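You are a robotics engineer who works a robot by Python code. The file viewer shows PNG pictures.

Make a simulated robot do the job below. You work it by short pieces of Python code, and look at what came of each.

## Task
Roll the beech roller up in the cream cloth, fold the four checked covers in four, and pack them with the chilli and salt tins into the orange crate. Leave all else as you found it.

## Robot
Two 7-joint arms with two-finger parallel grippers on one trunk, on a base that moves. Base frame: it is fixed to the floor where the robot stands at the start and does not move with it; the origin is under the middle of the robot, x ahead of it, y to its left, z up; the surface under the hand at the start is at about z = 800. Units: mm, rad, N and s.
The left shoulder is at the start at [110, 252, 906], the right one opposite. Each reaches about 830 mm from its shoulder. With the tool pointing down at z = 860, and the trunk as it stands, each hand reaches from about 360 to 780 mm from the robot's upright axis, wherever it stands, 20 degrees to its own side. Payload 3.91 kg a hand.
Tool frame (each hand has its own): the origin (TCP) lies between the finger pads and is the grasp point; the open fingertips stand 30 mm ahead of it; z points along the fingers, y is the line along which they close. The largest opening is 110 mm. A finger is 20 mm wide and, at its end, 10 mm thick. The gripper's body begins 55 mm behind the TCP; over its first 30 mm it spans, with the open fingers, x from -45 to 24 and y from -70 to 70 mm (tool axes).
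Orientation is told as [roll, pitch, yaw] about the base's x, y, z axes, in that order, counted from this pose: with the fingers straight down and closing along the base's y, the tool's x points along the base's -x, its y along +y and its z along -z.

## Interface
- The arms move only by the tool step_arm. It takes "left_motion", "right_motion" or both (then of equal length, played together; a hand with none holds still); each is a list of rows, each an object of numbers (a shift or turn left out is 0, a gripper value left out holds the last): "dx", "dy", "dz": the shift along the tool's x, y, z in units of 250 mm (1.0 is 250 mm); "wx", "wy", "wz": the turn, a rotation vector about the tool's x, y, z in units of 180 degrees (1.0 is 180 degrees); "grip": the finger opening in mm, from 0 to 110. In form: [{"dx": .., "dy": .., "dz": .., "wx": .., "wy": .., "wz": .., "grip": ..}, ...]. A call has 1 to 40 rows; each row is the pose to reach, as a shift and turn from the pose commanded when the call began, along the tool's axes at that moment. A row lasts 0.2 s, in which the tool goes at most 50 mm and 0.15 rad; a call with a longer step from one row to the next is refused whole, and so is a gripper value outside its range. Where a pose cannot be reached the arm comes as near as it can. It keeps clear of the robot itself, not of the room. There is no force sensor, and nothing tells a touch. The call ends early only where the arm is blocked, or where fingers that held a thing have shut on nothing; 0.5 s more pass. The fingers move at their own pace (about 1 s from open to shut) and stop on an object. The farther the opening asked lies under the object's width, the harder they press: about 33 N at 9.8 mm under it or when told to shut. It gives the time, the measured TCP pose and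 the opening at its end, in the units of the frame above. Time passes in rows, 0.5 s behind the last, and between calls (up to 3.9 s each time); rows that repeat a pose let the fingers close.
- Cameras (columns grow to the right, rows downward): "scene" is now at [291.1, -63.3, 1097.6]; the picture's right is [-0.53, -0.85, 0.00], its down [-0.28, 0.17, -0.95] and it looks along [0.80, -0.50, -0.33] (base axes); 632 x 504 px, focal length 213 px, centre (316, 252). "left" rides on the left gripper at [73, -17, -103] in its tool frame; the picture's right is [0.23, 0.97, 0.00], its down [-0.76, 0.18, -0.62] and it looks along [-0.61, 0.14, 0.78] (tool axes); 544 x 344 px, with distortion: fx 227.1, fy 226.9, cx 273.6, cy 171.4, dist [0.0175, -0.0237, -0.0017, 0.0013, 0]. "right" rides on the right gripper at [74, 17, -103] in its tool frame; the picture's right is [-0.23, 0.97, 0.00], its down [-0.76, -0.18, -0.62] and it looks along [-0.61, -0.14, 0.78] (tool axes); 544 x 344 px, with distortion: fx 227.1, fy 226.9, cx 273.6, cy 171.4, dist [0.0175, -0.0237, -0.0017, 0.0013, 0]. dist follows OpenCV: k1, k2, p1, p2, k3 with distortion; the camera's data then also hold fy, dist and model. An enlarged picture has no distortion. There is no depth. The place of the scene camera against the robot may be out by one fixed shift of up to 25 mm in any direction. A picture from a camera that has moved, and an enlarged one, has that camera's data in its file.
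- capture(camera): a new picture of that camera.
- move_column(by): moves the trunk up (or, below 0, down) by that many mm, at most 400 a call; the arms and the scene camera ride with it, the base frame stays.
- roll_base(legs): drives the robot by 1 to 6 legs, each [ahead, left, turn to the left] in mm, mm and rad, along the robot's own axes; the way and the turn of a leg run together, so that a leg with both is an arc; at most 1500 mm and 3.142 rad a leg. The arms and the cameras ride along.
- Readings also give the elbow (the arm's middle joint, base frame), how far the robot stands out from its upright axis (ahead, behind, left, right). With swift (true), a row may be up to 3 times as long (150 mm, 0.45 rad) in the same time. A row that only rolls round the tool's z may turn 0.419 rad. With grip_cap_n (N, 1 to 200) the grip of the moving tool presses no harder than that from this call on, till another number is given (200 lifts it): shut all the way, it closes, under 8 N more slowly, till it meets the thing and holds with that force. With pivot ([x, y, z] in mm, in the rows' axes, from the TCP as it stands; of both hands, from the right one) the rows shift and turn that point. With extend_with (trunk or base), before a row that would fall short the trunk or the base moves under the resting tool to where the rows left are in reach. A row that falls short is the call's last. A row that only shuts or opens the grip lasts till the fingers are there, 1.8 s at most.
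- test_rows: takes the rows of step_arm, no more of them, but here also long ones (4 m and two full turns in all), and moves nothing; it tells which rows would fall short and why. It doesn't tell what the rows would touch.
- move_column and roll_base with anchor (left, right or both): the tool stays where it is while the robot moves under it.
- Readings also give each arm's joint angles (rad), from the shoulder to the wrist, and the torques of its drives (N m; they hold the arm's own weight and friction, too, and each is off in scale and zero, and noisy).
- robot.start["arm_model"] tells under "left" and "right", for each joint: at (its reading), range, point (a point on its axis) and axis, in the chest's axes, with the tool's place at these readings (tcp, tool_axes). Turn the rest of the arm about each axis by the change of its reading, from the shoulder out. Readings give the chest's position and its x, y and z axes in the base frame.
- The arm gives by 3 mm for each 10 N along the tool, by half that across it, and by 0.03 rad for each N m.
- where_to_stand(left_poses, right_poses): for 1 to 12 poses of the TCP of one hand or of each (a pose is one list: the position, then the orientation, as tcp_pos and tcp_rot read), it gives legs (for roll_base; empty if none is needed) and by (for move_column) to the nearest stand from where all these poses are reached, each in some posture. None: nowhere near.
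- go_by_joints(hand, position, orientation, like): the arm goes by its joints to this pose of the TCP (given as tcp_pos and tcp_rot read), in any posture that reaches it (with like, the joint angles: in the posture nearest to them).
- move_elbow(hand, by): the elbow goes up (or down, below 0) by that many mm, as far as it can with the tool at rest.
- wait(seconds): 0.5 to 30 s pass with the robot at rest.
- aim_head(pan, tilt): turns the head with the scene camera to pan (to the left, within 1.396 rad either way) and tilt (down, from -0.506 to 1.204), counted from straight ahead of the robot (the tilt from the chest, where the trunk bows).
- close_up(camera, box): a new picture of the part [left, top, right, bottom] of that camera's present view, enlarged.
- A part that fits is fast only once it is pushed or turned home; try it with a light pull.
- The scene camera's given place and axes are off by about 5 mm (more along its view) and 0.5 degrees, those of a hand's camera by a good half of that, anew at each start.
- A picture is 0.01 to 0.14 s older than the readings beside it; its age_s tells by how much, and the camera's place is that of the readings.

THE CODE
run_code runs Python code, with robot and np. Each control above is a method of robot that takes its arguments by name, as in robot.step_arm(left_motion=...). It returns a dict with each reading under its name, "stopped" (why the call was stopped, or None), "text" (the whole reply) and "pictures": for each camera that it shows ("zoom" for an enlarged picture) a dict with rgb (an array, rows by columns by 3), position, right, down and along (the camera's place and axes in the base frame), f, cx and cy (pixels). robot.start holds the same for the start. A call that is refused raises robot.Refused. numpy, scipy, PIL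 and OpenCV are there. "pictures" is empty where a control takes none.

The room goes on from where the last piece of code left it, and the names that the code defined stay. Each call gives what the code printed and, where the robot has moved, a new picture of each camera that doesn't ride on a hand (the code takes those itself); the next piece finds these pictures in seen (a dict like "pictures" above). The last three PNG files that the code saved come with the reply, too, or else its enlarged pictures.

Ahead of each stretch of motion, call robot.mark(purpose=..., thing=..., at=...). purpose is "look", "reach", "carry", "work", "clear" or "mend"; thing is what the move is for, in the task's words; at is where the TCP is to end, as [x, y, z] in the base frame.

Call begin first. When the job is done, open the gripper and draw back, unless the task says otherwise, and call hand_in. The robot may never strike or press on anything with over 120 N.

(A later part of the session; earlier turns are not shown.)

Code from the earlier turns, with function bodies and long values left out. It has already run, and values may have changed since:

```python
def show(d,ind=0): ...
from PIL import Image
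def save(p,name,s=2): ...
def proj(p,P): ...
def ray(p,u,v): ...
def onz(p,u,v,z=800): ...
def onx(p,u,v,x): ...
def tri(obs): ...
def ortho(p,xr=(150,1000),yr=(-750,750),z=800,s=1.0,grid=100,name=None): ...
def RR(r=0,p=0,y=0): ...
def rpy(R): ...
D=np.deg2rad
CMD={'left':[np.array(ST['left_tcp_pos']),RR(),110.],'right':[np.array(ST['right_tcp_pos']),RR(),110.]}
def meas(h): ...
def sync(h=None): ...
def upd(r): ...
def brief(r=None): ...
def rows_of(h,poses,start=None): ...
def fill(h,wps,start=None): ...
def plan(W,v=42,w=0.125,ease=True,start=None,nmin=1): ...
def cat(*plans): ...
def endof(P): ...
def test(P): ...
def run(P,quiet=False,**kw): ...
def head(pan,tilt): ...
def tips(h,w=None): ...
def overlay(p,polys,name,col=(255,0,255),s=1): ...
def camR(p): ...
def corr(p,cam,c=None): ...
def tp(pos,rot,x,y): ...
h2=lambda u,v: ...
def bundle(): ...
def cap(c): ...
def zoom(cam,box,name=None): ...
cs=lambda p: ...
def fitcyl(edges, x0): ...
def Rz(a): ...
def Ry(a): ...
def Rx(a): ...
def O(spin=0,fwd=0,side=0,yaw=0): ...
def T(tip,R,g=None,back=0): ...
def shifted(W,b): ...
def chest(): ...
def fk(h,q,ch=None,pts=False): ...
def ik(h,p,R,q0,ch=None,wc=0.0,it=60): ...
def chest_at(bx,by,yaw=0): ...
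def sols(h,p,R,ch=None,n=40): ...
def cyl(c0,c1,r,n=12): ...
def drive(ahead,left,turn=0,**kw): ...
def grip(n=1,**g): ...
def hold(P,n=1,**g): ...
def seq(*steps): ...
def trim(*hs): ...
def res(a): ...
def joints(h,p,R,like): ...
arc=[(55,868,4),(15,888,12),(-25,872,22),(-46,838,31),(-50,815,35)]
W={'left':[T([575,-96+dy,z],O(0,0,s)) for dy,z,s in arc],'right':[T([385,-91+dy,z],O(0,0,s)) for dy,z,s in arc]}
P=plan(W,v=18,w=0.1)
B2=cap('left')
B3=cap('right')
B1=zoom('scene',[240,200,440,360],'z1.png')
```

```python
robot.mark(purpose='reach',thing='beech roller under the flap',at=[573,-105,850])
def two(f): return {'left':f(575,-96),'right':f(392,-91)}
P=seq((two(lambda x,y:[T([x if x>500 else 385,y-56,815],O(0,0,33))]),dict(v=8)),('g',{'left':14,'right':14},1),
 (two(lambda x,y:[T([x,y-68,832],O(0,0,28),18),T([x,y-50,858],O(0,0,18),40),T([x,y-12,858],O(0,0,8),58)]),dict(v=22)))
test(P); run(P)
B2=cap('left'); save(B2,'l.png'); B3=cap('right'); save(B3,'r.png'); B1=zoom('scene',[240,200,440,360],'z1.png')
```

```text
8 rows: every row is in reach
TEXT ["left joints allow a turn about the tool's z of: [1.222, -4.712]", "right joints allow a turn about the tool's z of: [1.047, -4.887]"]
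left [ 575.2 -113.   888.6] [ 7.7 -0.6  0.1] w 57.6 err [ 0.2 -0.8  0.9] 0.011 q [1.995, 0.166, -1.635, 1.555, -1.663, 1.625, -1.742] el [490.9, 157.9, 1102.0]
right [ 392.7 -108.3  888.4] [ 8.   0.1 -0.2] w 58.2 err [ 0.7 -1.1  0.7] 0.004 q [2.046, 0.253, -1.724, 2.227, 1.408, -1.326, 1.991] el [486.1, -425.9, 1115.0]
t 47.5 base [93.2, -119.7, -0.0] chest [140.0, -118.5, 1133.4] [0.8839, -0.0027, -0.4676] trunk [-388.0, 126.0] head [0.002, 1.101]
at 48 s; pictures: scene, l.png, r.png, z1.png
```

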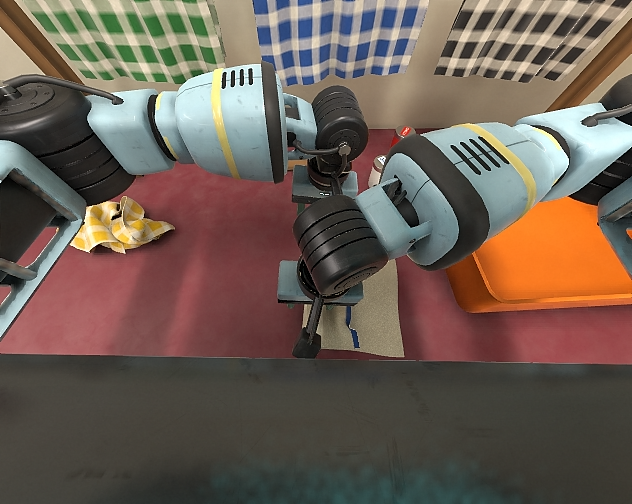

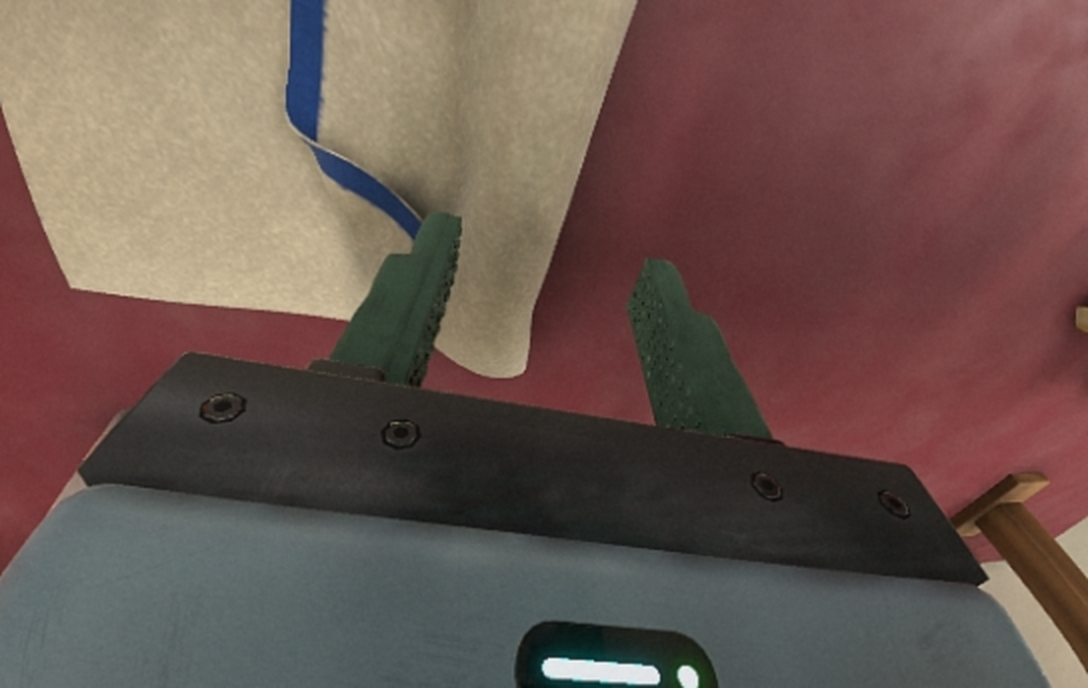

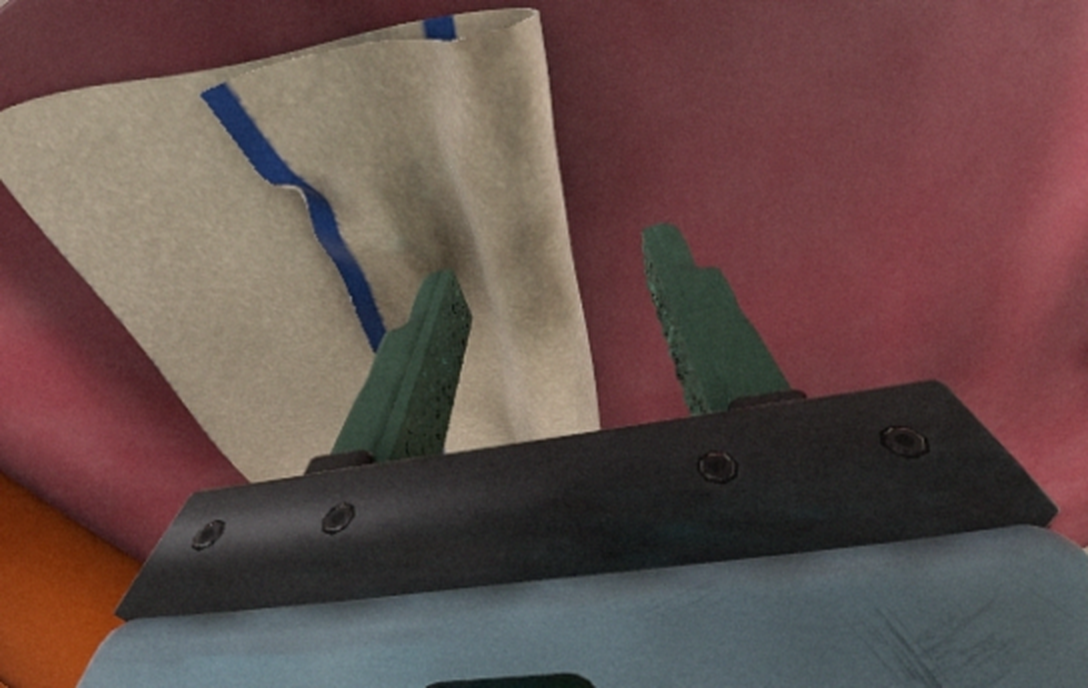

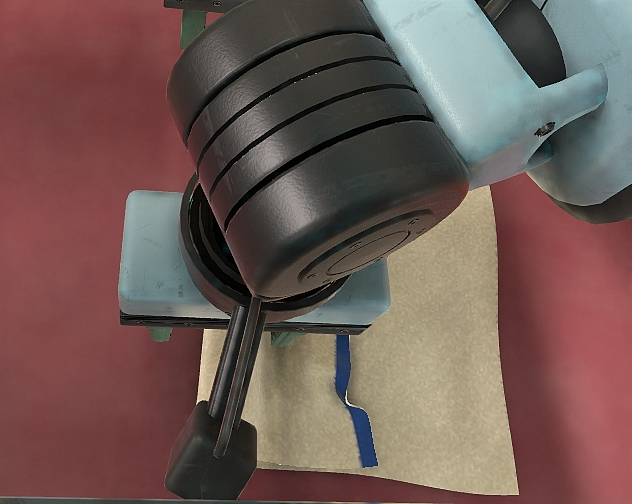

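```python
def multi(ps,name,**kw):
    Image.fromarray(np.hstack([ortho(p,**kw) for p in ps])).save(name)
multi([B2,B3,cap('scene')],'o1.png',xr=(280,700),yr=(-330,-30),z=806,s=1.6,grid=50)
B4=zoom('left',[100,30,330,205],'l.png'); B5=zoom('right',[80,0,330,160],'r.png')
print('back silhouette',[onz(B2,*h2(*uv),820) for uv in[(636,3),(570,200),(533,315)]],[onz(B3,*h2(*uv),820) for uv in[(541,15),(565,220),(598,425)]])
```

```text
back silhouette [array([506.1, -94.6, 820. ]), array([568.8, -98.5, 820. ]), array([ 624.5, -101.4,  820. ])] [array([326.6, -84.7, 820. ]), array([390.7, -91.1, 820. ]), array([509.2, -98. , 820. ])]
at 48 s; pictures: o1.png, l.png, r.png
```

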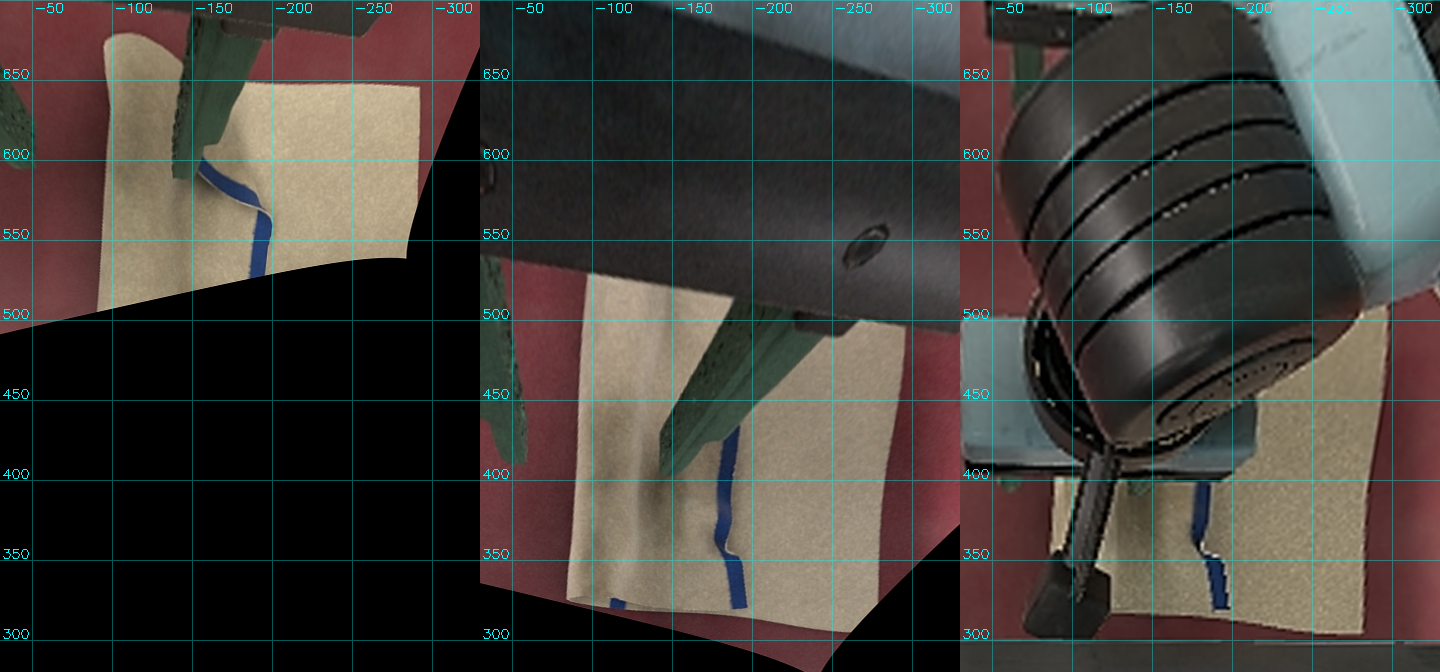

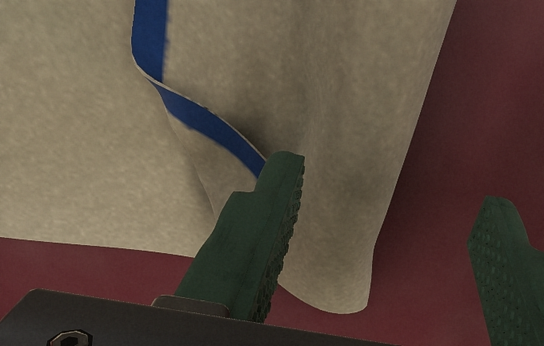

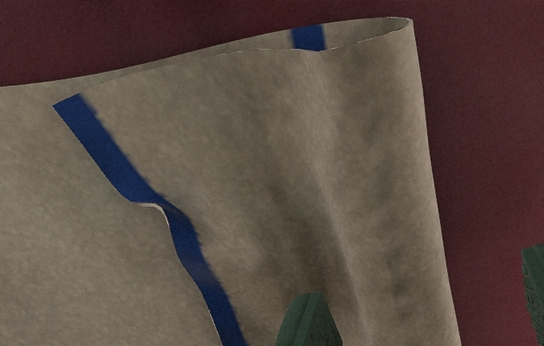

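```python
def stroke(yc,ztop,d,rho=18.6,g=20,a0=20,a1=30,press=2.5,step=10):
    us=np.linspace(-(g/2+10)-rho*np.sin(D(a0)),g/2+10+rho*np.sin(D(a1)),400); S=0; out=[]
    for i,u in enumerate(us):
        dist=min(max(a-0,0-b,0) for a,b in[(u+g/2,u+g/2+10),(u-g/2-10,u-g/2)])
        c=np.sqrt(1-(dist/rho)**2)
        if i: S+=(us[1]-us[0])/c
        out.append((S+u,rho*c-rho,S))
    out=np.array(out); n=int(np.ceil((out[-1,0]-out[0,0])/step))
    s=np.linspace(out[0,0],out[-1,0],n+1)
    return [(yc+d*a,ztop+np.interp(a,out[:,0],out[:,1])-press) for a in s],S
robot.mark(purpose='work',thing='beech roller, roll back to shorten the flap',at=[570,-25,865])
trim()
X={'left':570,'right':394}; YC={'left':-118,'right':-111}; ZT={'left':839.3,'right':838.4}
K={h:stroke(YC[h],ZT[h],+1,g=22,a0=18,a1=30) for h in X}; print(K['left'][1],np.round(K['left'][0],1).tolist())
P=seq(({h:[T([X[h],K[h][0][0][0],852],O(0),22)] for h in X},dict(v=25)),({h:[T([X[h],*K[h][0][0]],O(0),22)] for h in X},dict(v=8)))
test(P); run(P)
B2=cap('left'); save(B2,'l.png'); B3=cap('right'); save(B3,'r.png')
```

```text
59.12973503194764 [[-144.7, 835.9], [-135.1, 836.8], [-125.4, 836.8], [-115.7, 836.8], [-106.0, 836.5], [-96.3, 834.9], [-86.7, 834.3], [-77.0, 836.2], [-67.3, 836.8], [-57.6, 836.8], [-47.9, 836.8], [-38.3, 836.2], [-28.6, 834.3]]
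6 rows: every row is in reach
TEXT ["left joints allow a turn about the tool's z of: [1.222, -4.887]", "right joints allow a turn about the tool's z of: [1.047, -4.887]"]
left [ 570.3 -144.7  866.1] [-0.3 -0.5  0.1] w 21.6 err [0.3 0.  0.2] 0.010 q [1.927, 0.152, -1.613, 1.546, -1.705, 1.501, -1.735] el [489.2, 153.2, 1079.9]
right [ 393.8 -137.3  865.2] [ 0.2  0.2 -0.3] w 22.2 err [-0.2  0.4  0.2] 0.007 q [2.039, 0.258, -1.792, 2.22, 1.419, -1.396, 1.977] el [486.0, -428.0, 1111.0]
t 49.2 base [93.2, -119.6, -0.0] chest [139.8, -118.3, 1133.4] [0.8841, -0.0028, -0.4674] trunk [-388.0, 126.0] head [0.002, 1.101]
at 49 s; pictures: scene, l.png, r.png
```

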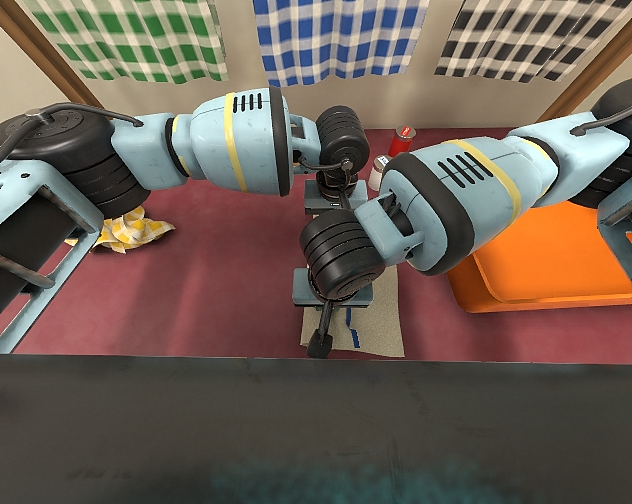

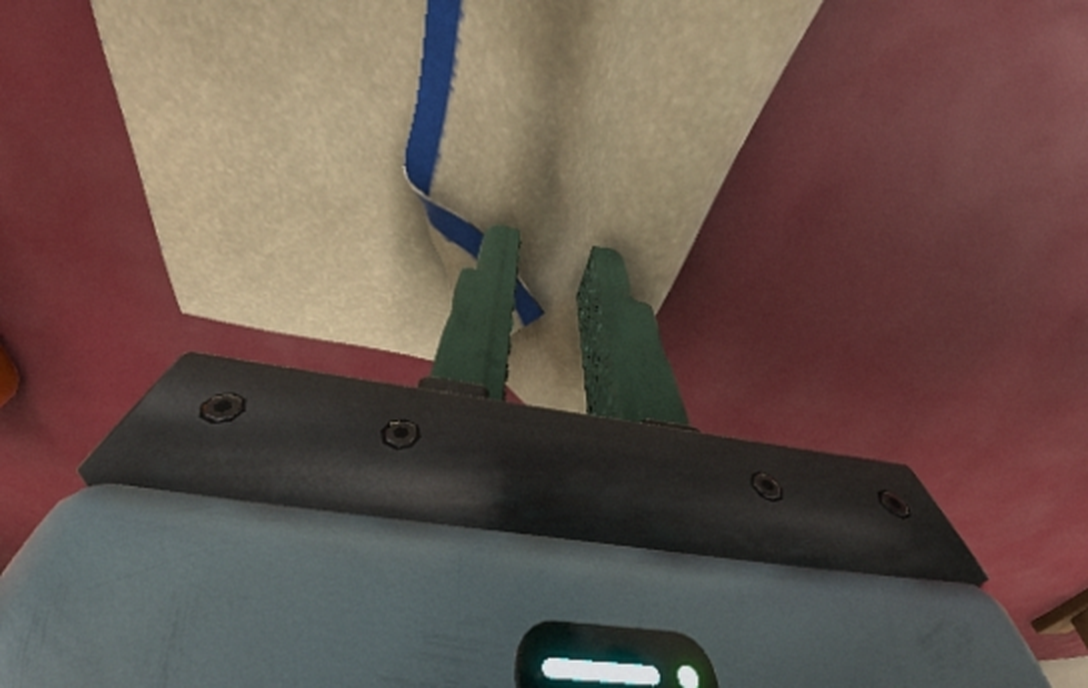

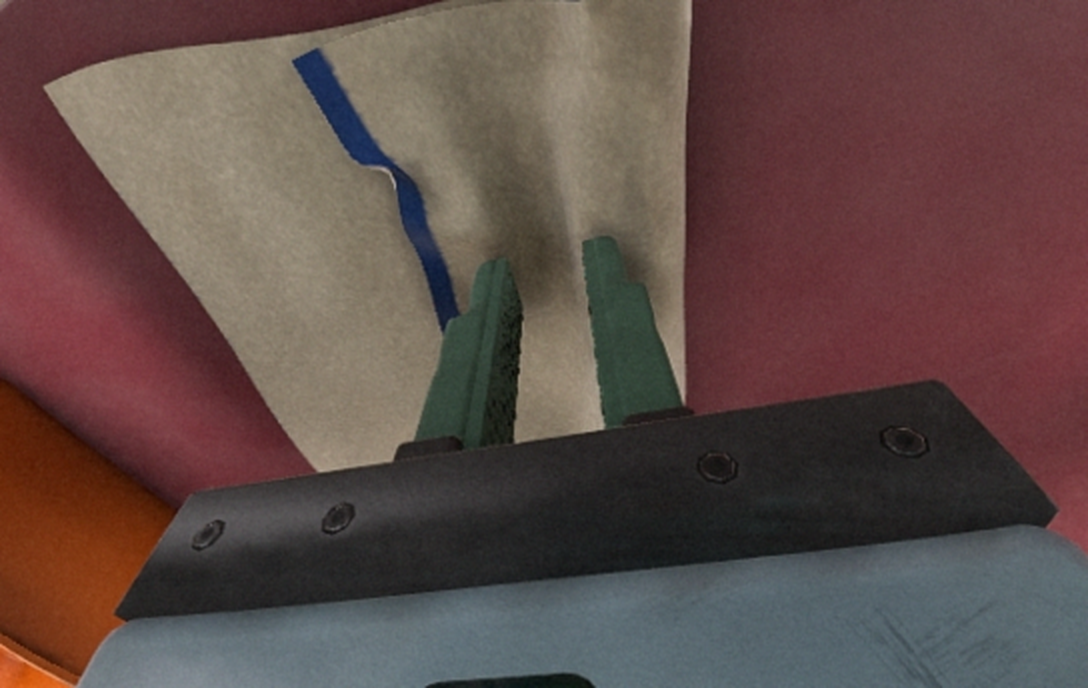

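```python
print('back silhouette',[onz(B2,*h2(*uv),820) for uv in[(822,3),(735,160),(660,312)]],[onz(B3,*h2(*uv),820) for uv in[(691,15),(686,220),(686,400)]])
run({h:[T([X[h],K[h][0][0][0]+2,K[h][0][0][1]-3],O(0),22)] for h in X})
```

```text
back silhouette [array([490. , -93.3, 820. ]), array([531.1, -96.6, 820. ]), array([590.2, -97.6, 820. ])] [array([335.6, -86. , 820. ]), array([390.8, -89.8, 820. ]), array([476. , -93.8, 820. ])]
TEXT ["left joints allow a turn about the tool's z of: [1.222, -4.887]", "right joints allow a turn about the tool's z of: [1.047, -4.887]"]
left [ 570.4 -143.2  866. ] [-0.2 -0.6  0. ] w 21.6 err [ 0.4 -0.5  3.1] 0.010 q [1.927, 0.155, -1.614, 1.55, -1.709, 1.501, -1.735] el [489.0, 154.8, 1080.0]
right [ 393.8 -135.6  864.5] [ 0.4  0.  -0.2] w 22.0 err [-0.2  0.1  2.5] 0.008 q [2.035, 0.253, -1.792, 2.217, 1.414, -1.396, 1.979] el [486.0, -425.9, 1110.8]
t 49.8 base [93.3, -119.6, -0.0] chest [139.4, -118.2, 1133.6] [0.8843, -0.0027, -0.4669] trunk [-388.0, 126.0] head [0.002, 1.101]
at 50 s; pictures: scene
```

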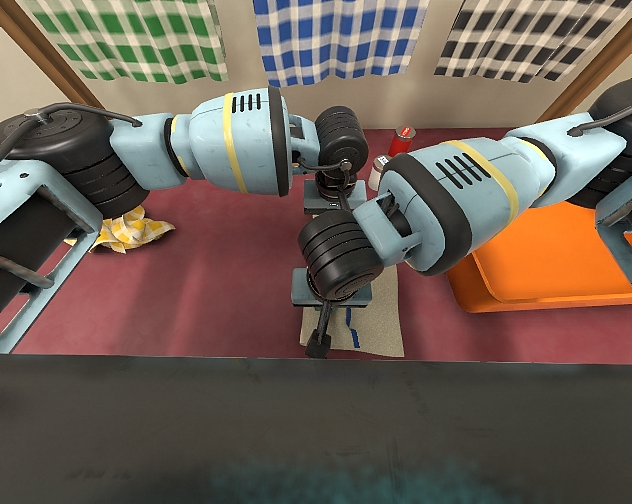

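```python
ZT={'left':836.5,'right':835.0}
K={h:stroke(YC[h],ZT[h],+1,rho=17.8,g=22,a0=12,a1=28,press=2.3) for h in X}; print(K['left'][1])
P={h:[T([X[h],*a],O(0),22) for a in K[h][0][1:]] for h in X}
for h in X:
    y,z=K[h][0][-1]; P[h]+=[T([X[h],y,z+10],O(0),22),T([X[h],y-10,858],O(0),30)]
test(P); run(P)
B2=cap('left'); save(B2,'l.png'); B3=cap('right'); save(B3,'r.png')
multi([B2,B3,cap('scene')],'o1.png',xr=(280,700),yr=(-300,0),z=815,s=1.6,grid=50)
```

```text
56.149790461322056
14 rows: every row is in reach
TEXT ["left joints allow a turn about the tool's z of: [1.222, -4.887]", "right joints allow a turn about the tool's z of: [1.047, -4.887]"]
left [569.9 -42.1 886.9] [-0.1 -0.2  0.2] w 29.6 err [-0.1  0.4 -1.1] 0.005 q [1.96, 0.449, -1.59, 1.782, -1.672, 1.527, -1.798] el [470.1, 250.1, 1093.0]
right [393.2 -35.2 888.1] [ 0.2 -0.2  0.2] w 30.4 err [-0.8  0.3  0.1] 0.006 q [2.053, -0.044, -1.707, 1.941, 1.511, -1.443, 1.981] el [488.1, -327.0, 1118.1]
t 53.3 base [93.3, -119.6, -0.0] chest [140.2, -118.3, 1133.2] [0.8838, -0.0027, -0.4679] trunk [-388.0, 126.0] head [0.002, 1.101]
at 53 s; pictures: scene, l.png, r.png, o1.png
```

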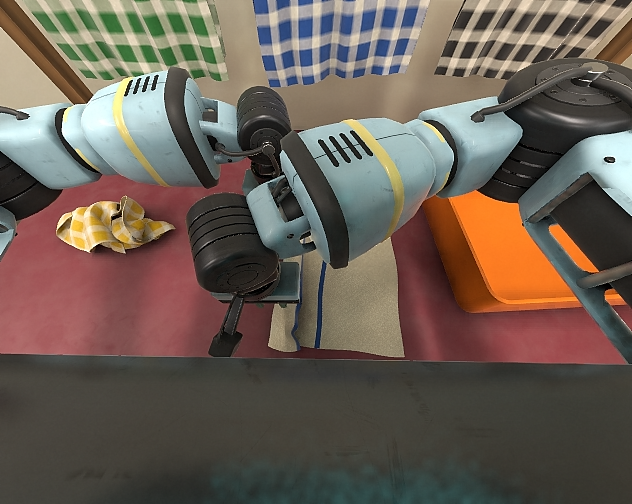

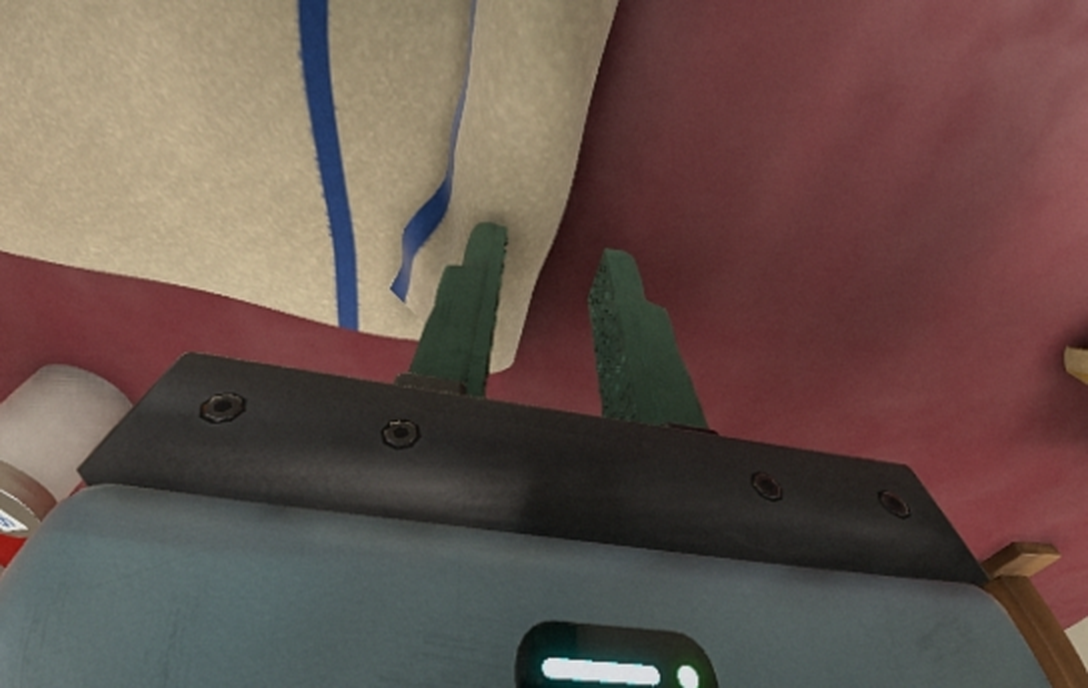

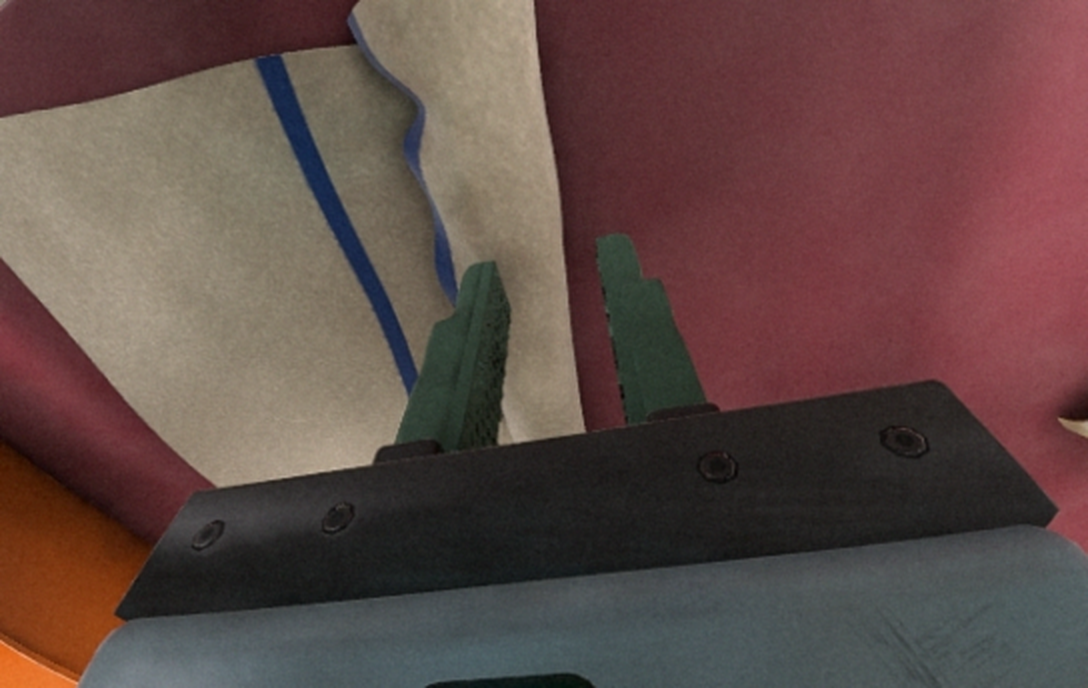

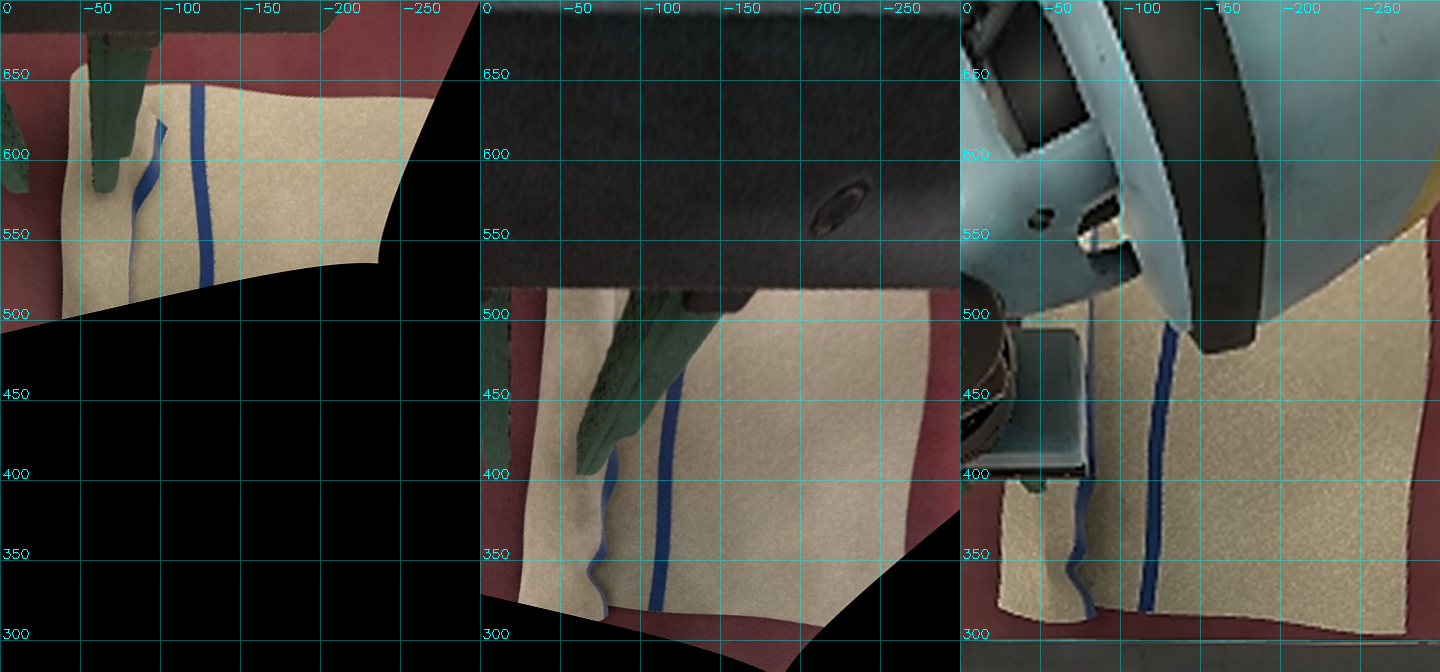

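```python
robot.mark(purpose='work',thing='beech roller, roll it up in the cream cloth',at=[570,-150,865])
trim()
YC={'left':-59.5,'right':-52}
K={h:stroke(YC[h],ZT[h],-1,rho=17.8,g=22,a0=12,a1=30,press=2.3) for h in X}; print(K['left'][1],len(K['left'][0]))
P=seq(({h:[T([X[h],K[h][0][0][0],846],O(0),22),T([X[h],*K[h][0][0]],O(0),22)] for h in X},dict(v=[15,8])))
for h in X: P[h]+=[T([X[h],*a],O(0),22) for a in K[h][0][1:7]]
run(P)
B2=cap('left'); save(B2,'l.png'); B3=cap('right'); save(B3,'r.png')
```

```text
56.77268049519287 13
TEXT ["left joints allow a turn about the tool's z of: [1.222, -4.887]", "right joints allow a turn about the tool's z of: [1.047, -4.887]"]
left [570.1 -89.8 864. ] [ 0.  -0.2  0.2] w 21.8 err [0.1 0.7 2. ] 0.004 q [1.918, 0.307, -1.607, 1.674, -1.714, 1.508, -1.761] el [482.1, 205.0, 1077.1]
right [394.6 -82.1 862. ] [0.2 0.2 0.1] w 21.8 err [0.6 0.9 1.5] 0.006 q [2.025, 0.089, -1.775, 2.065, 1.443, -1.4, 1.986] el [491.0, -371.1, 1107.1]
t 56.0 base [93.3, -119.6, -0.0] chest [139.9, -118.2, 1133.0] [0.8838, -0.0028, -0.4679] trunk [-388.0, 126.0] head [0.002, 1.101]
at 56 s; pictures: scene, l.png, r.png
```

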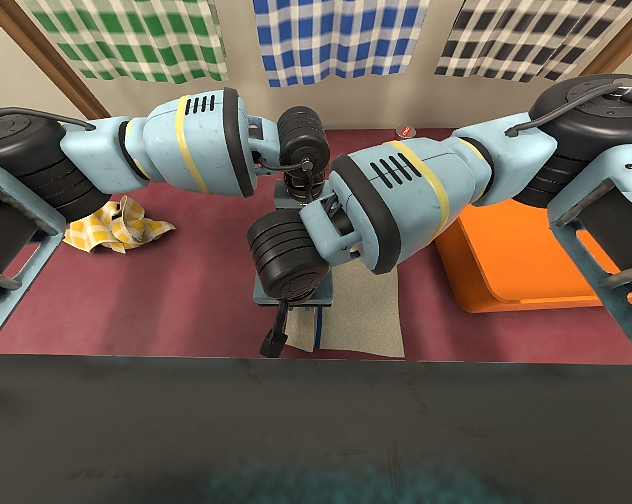

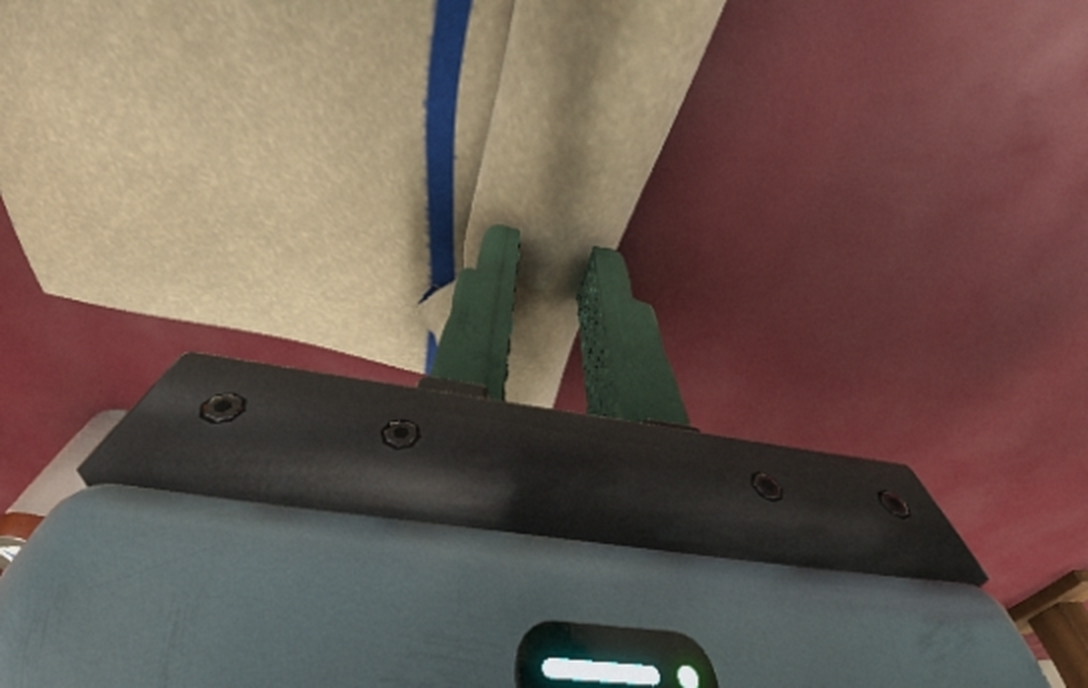

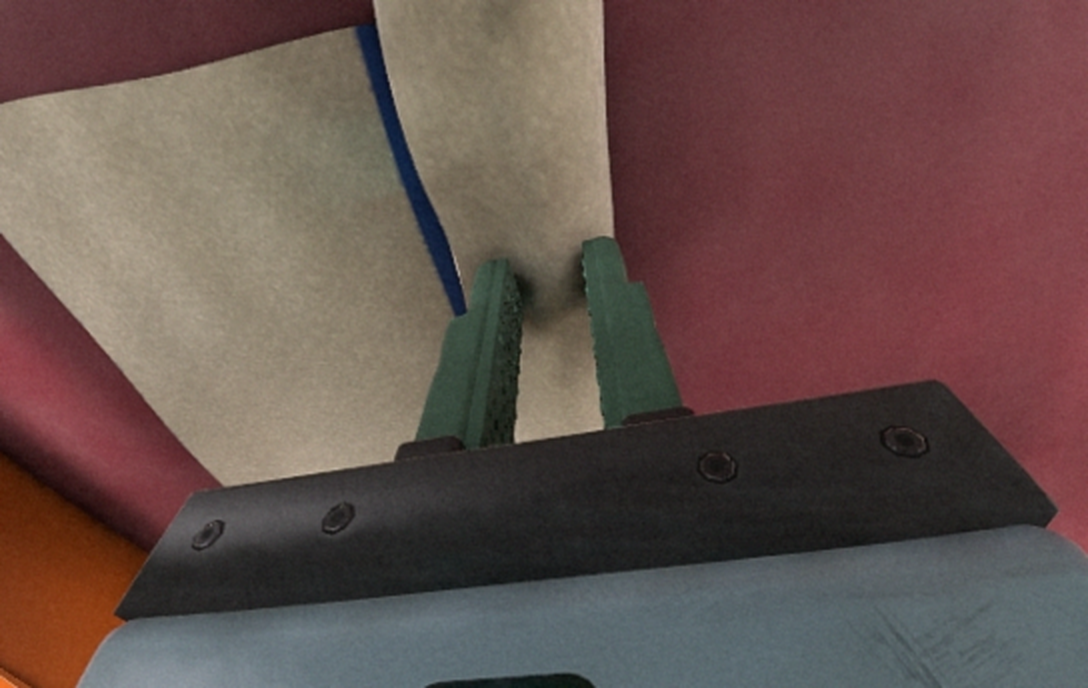

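```python
P={h:[T([X[h],a[0],a[1]+0.7],O(0),22) for a in K[h][0][7:]] for h in X}
for h in X:
    y,z=K[h][0][-1]; P[h]+=[T([X[h],y,z+14],O(0),22),T([X[h],y+18,858],O(0),22),T([X[h],y+45,856],O(0),22)]
run(P)
def look3():
    global B1,B2,B3
    B1=cap('scene'); B2=cap('left'); save(B2,'l.png'); B3=cap('right'); save(B3,'r.png')
look3(); multi([B2,B3,B1],'o1.png',xr=(280,700),yr=(-340,-40),z=820,s=1.6,grid=50)
```

```text
TEXT ["left joints allow a turn about the tool's z of: [1.222, -4.887]", "right joints allow a turn about the tool's z of: [1.047, -4.887]"]
left [ 570.2 -101.2  887.2] [-0.2 -0.2  0.2] w 21.6 err [ 0.2 -0.   1.2] 0.006 q [1.948, 0.281, -1.574, 1.667, -1.682, 1.543, -1.749] el [485.0, 195.9, 1088.0]
right [394.6 -93.2 885.5] [-0.2  0.2  0.1] w 21.6 err [ 0.6  0.5 -0.5] 0.004 q [2.068, 0.122, -1.735, 2.108, 1.499, -1.428, 1.984] el [490.9, -382.2, 1122.1]
t 58.3 base [93.3, -119.6, -0.0] chest [140.2, -118.2, 1133.0] [0.8836, -0.0029, -0.4682] trunk [-388.0, 126.0] head [0.002, 1.101]
at 59 s; pictures: scene, l.png, r.png, o1.png
```

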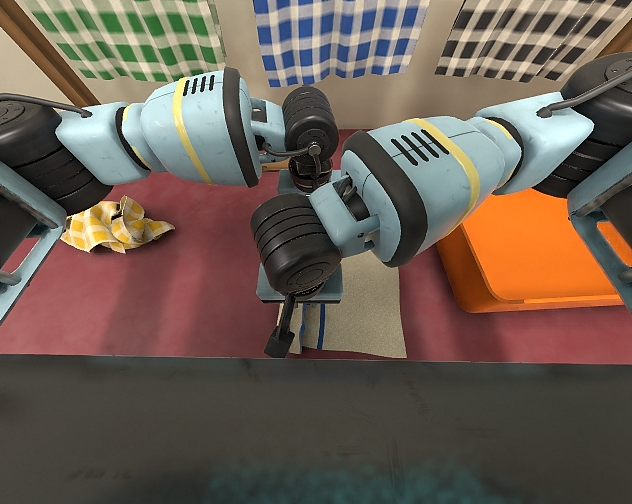

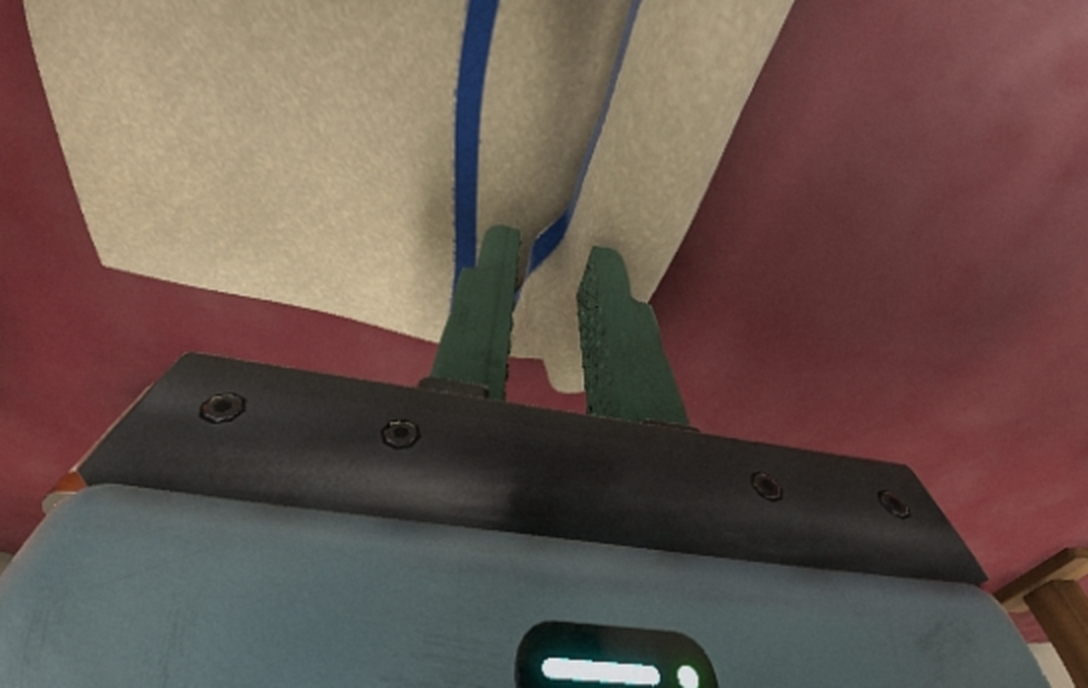

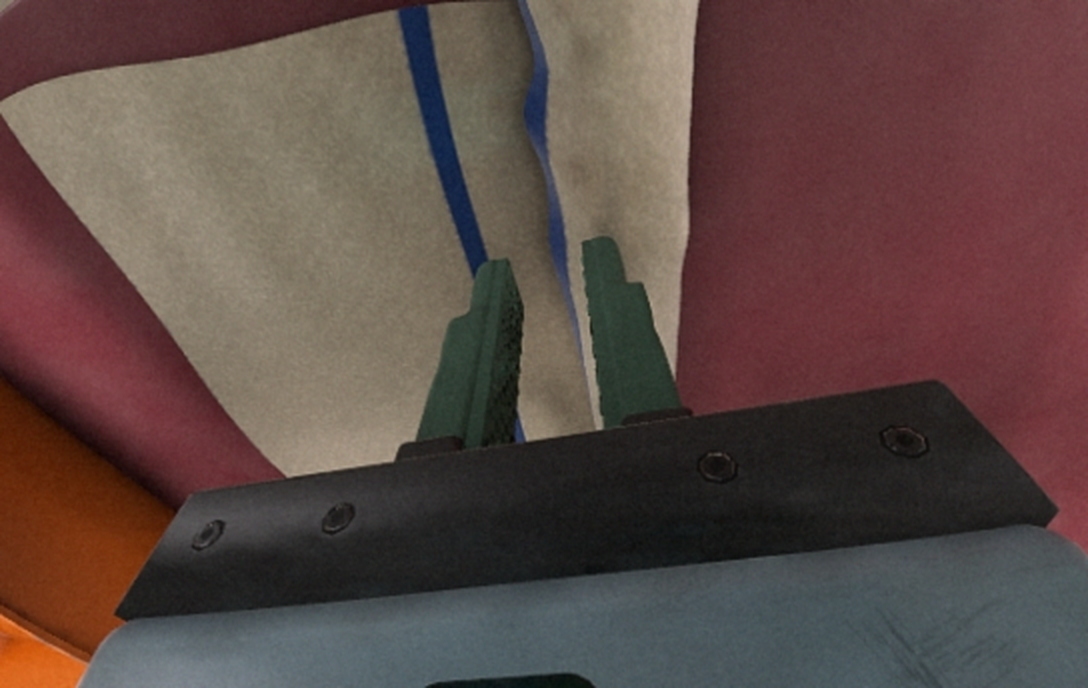

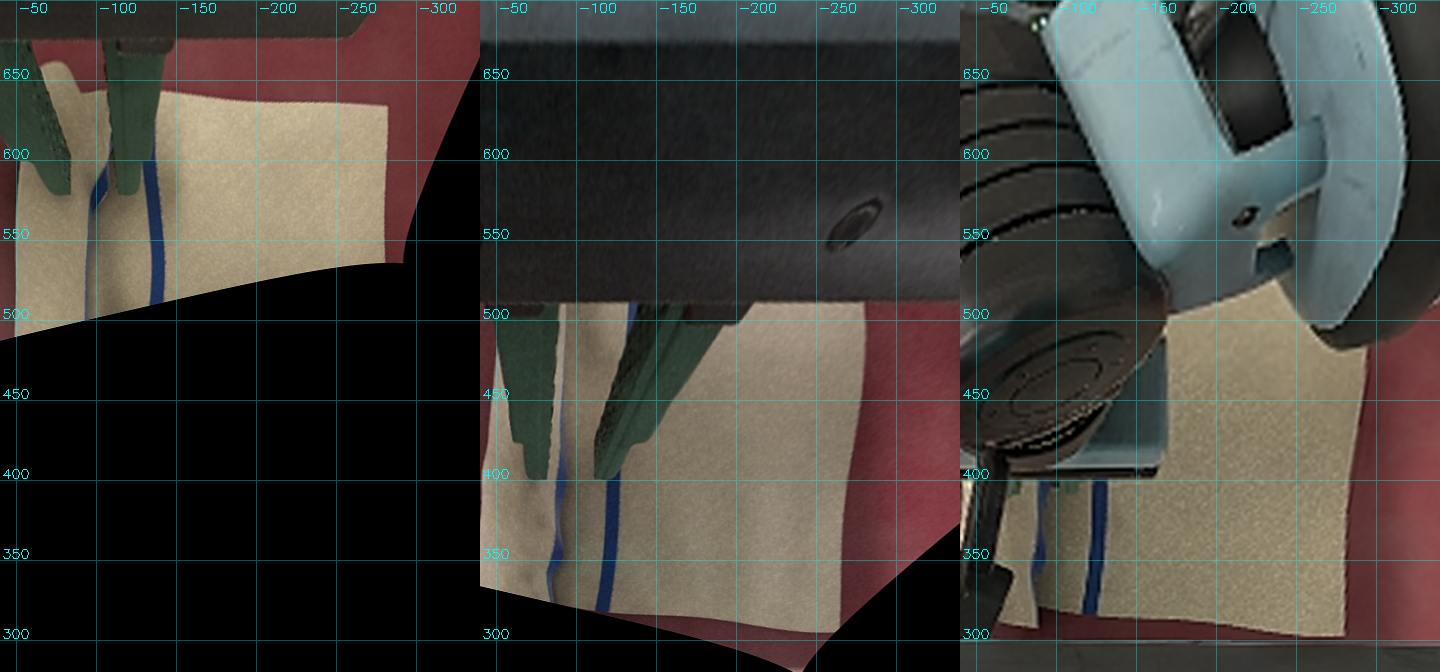

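```python
print('back silhouette',[onz(B2,*h2(*uv),820) for uv in[(795,3),(720,160),(652,298)]],[onz(B3,*h2(*uv),820) for uv in[(698,5),(689,220),(677,400)]])
print('tail',[onz(B2,*h2(*uv),803) for uv in[(103,265),(25,3)]],[onz(B3,*h2(*uv),803) for uv in[(2,102),(140,300),(288,475)]])
trim()
W={'left':[T([580,-200,850],O(0)),T([585,-300,842],O(0)),T([590,-260,860],O(0))],'right':[T([400,-200,850],O(0)),T([410,-260,845],O(0)),T([425,-350,842],O(0))]}
test(plan(W,v=20));
```

```text
back silhouette [array([490.2, -48.1, 820. ]), array([536.7, -49.2, 820. ]), array([596.8, -51.3, 820. ])] [array([336.1, -35.8, 820. ]), array([401.3, -40.6, 820. ]), array([497.2, -50. , 820. ])]
tail [array([ 647.3, -298.1,  803. ]), array([ 540.7, -295.7,  803. ])] [array([ 303.9, -280.1,  803. ]), array([ 391.7, -289.9,  803. ]), array([ 529.1, -299. ,  803. ])]
16 rows: left hand would fall short: row 10, 11, 12, 13, 14 (row 10: the arm would meet the robot's body; short by 18.0 mm and 0.0 rad; another posture of the arm reaches the last pose; with extend_with the robot looks for a place from which the rows are in reach)
at 59 s; pictures: scene
```

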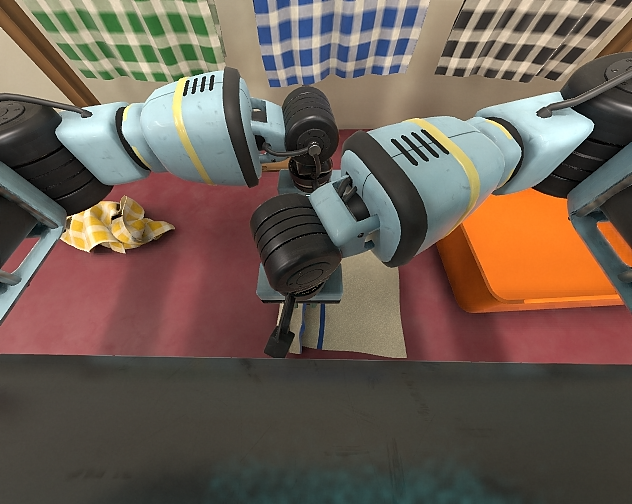

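```python
G=24
Y0={'left':-70.5,'right':-60.5}; Z0={'left':836.5,'right':835.0}
def ztop(h,S): return Z0[h]+1.9*(S+14)/58
def rho(S): return 17.8+0.95*(S+14)/58
def strokeS(h,S0,a0=10,a1=12,press=2.4):
    k,dS=stroke(Y0[h]-S0,0,-1,rho=rho(S0+25),g=G,a0=a0,a1=a1,press=press,step=11)
    return [(y,z+ztop(h,S0+dS*i/(len(k)-1))) for i,(y,z) in enumerate(k)],dS
kr,dS=strokeS('right',0); kl,_=strokeS('left',0); kn,_=strokeS('left',dS); print(dS,len(kr))
P=seq(({'left':[T([X['left'],kl[0][0],850],O(0),G),T([X['left'],*kl[0]],O(0),G)],'right':[T([X['right'],kr[0][0],850],O(0),G),T([X['right'],*kr[0]],O(0),G)]},dict(v=[25,9])))
n=len(kr)-1; m=n//2
P['right']+=[T([X['right'],*a],O(0),G) for a in kr[1:]+[kr[-1]]*2]
y1,z1=kn[0]
ll=kl[1:m+1]+[(kl[m][0],kl[m][1]+10)]+[(y1,z1+17)]*(n-m-2)+[(y1,z1+12),(y1,z1+4),(y1,z1)]
P['left']+=[T([X['left'],*a],O(0),G) for a in ll]
assert len(P['left'])==len(P['right'])
run(P); S=dS; look3()
```

```text
53.213575040155916 11
TEXT ["left joints allow a turn about the tool's z of: [1.222, -4.887]", "right joints allow a turn about the tool's z of: [1.047, -4.887]"]
left [570.  -99.3 868.7] [-0.5 -0.4  0.3] w 23.6 err [ 0.  -0.9  2.7] 0.012 q [1.922, 0.286, -1.602, 1.663, -1.71, 1.504, -1.752] el [482.9, 197.9, 1080.0]
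right [ 393.9 -139.5  866.6] [ 0.2 -0.1  0.1] w 23.6 err [-0.1  0.   2.2] 0.004 q [2.056, 0.26, -1.806, 2.227, 1.422, -1.382, 1.976] el [486.0, -429.2, 1117.0]
t 62.6 base [93.3, -119.6, -0.0] chest [139.4, -118.1, 1134.0] [0.8845, -0.0027, -0.4665] trunk [-388.0, 126.0] head [0.002, 1.101]
at 63 s; pictures: scene, l.png, r.png
```

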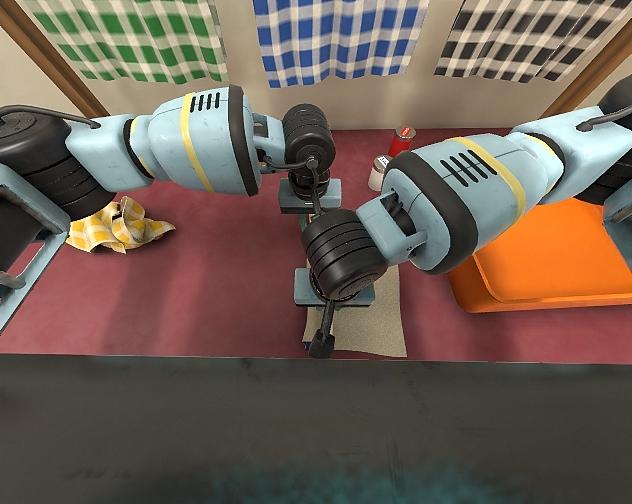

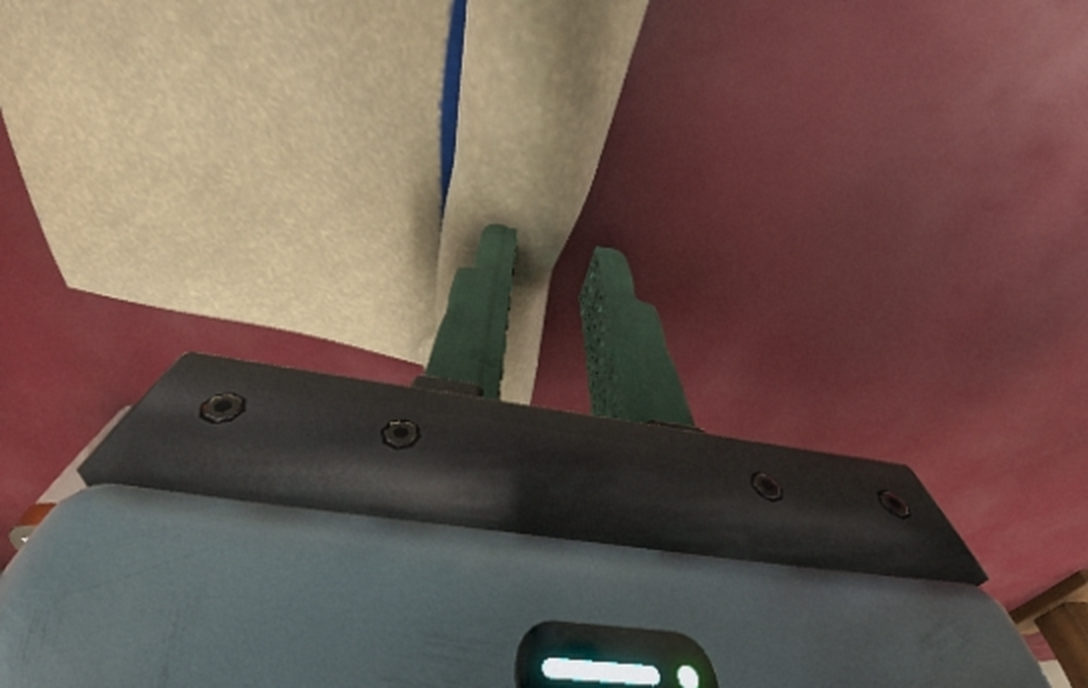

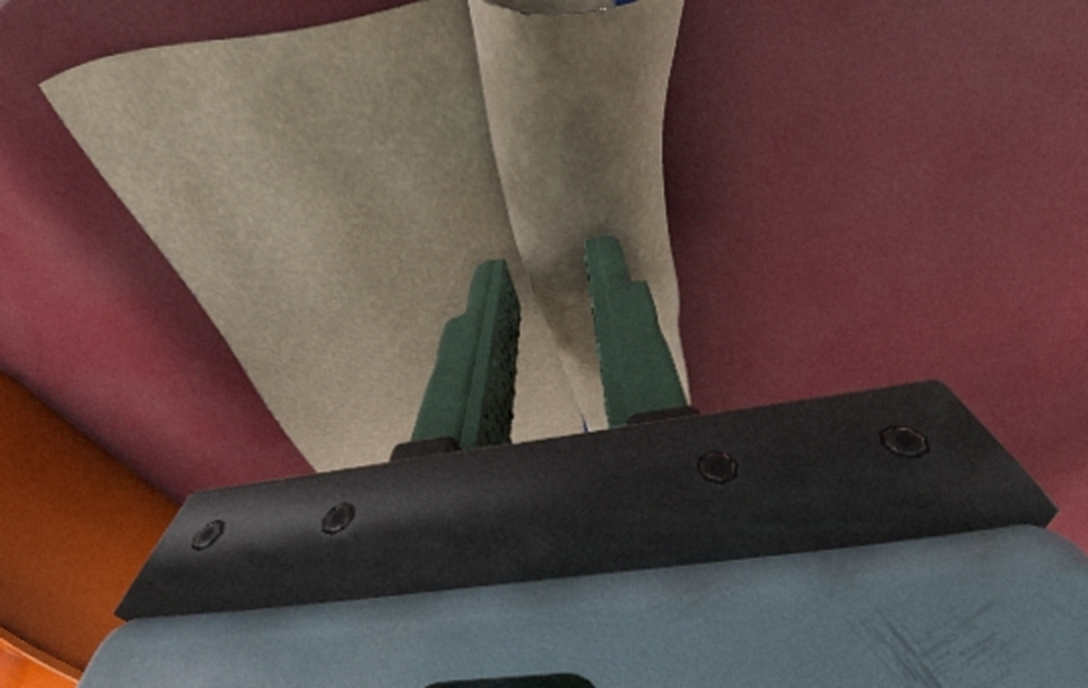

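```python
print([onz(B2,*h2(*uv),822) for uv in[(467,5),(648,3),(443,215),(553,268)]],[onz(B3,*h2(*uv),822) for uv in[(470,5),(683,5),(520,260),(680,300)]],{h:Y0[h]-S for h in X})
def walk(act,S,frac=1.0,xn=None,land=True,a1=12):
    pas='left' if act=='right' else 'right'
    ka,dS=strokeS(act,S,a1=a1)
    if frac<1:
        m=int(round((len(ka)-1)*frac)); dS*=m/(len(ka)-1); ka=ka[:m+1]
    kn,_=strokeS(pas,S+dS); y1,z1=kn[0]; n=len(ka)-1
    p0=CMD[pas][0]+30*CMD[pas][1][:,2]; x0=p0[0]; x1=xn or X[pas]
    A=[T([X[act],*a],O(0),G) for a in [ka[0]]+ka[1:]+[ka[-1]]*2]
    Bq=[T([x0,p0[1],p0[2]+12],O(0),G)]
    for i in range(n-1):
        s=(i+1)/(n-1); Bq.append(T([x0+(x1-x0)*s,p0[1]+(y1-p0[1])*s,z1+19],O(0),G))
    Bq+=[T([x1,y1,z1+dz],O(0),G) for dz in((13,4,0) if land else (19,19,19))]
    X[pas]=x1
    return {act:A,pas:Bq},dS
P,dS=walk('left',S); test(P); run(P); S+=dS; look3()
```

```text
[array([ 510.5, -137. ,  822. ]), array([499.6, -91.6, 822. ]), array([ 569. , -138.2,  822. ]), array([580.2, -97.3, 822. ])] [array([ 320.8, -142.4,  822. ]), array([332.8, -90.7, 822. ]), array([ 391.9, -148.9,  822. ]), array([421.5, -95.6, 822. ])] {'left': np.float64(-123.71357504015592), 'right': np.float64(-113.71357504015592)}
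13 rows: every row is in reach
TEXT ["left joints allow a turn about the tool's z of: [1.222, -4.887]", "right joints allow a turn about the tool's z of: [1.047, -4.887]"]
left [ 570.2 -203.5  868.2] [-0.3 -0.3  0.3] w 23.6 err [ 0.2 -0.5  0.6] 0.009 q [1.916, -0.026, -1.597, 1.361, -1.709, 1.515, -1.74] el [487.1, 94.0, 1078.0]
right [ 393.9 -142.3  866.7] [-0.1  0.1  0.1] w 23.6 err [-0.1 -0.8  0.5] 0.003 q [2.051, 0.267, -1.801, 2.231, 1.424, -1.393, 1.972] el [485.1, -431.1, 1116.1]
t 65.5 base [93.3, -119.6, -0.0] chest [139.8, -118.1, 1133.9] [0.8843, -0.0028, -0.4669] trunk [-388.0, 126.0] head [0.002, 1.101]
at 66 s; pictures: scene, l.png, r.png
```

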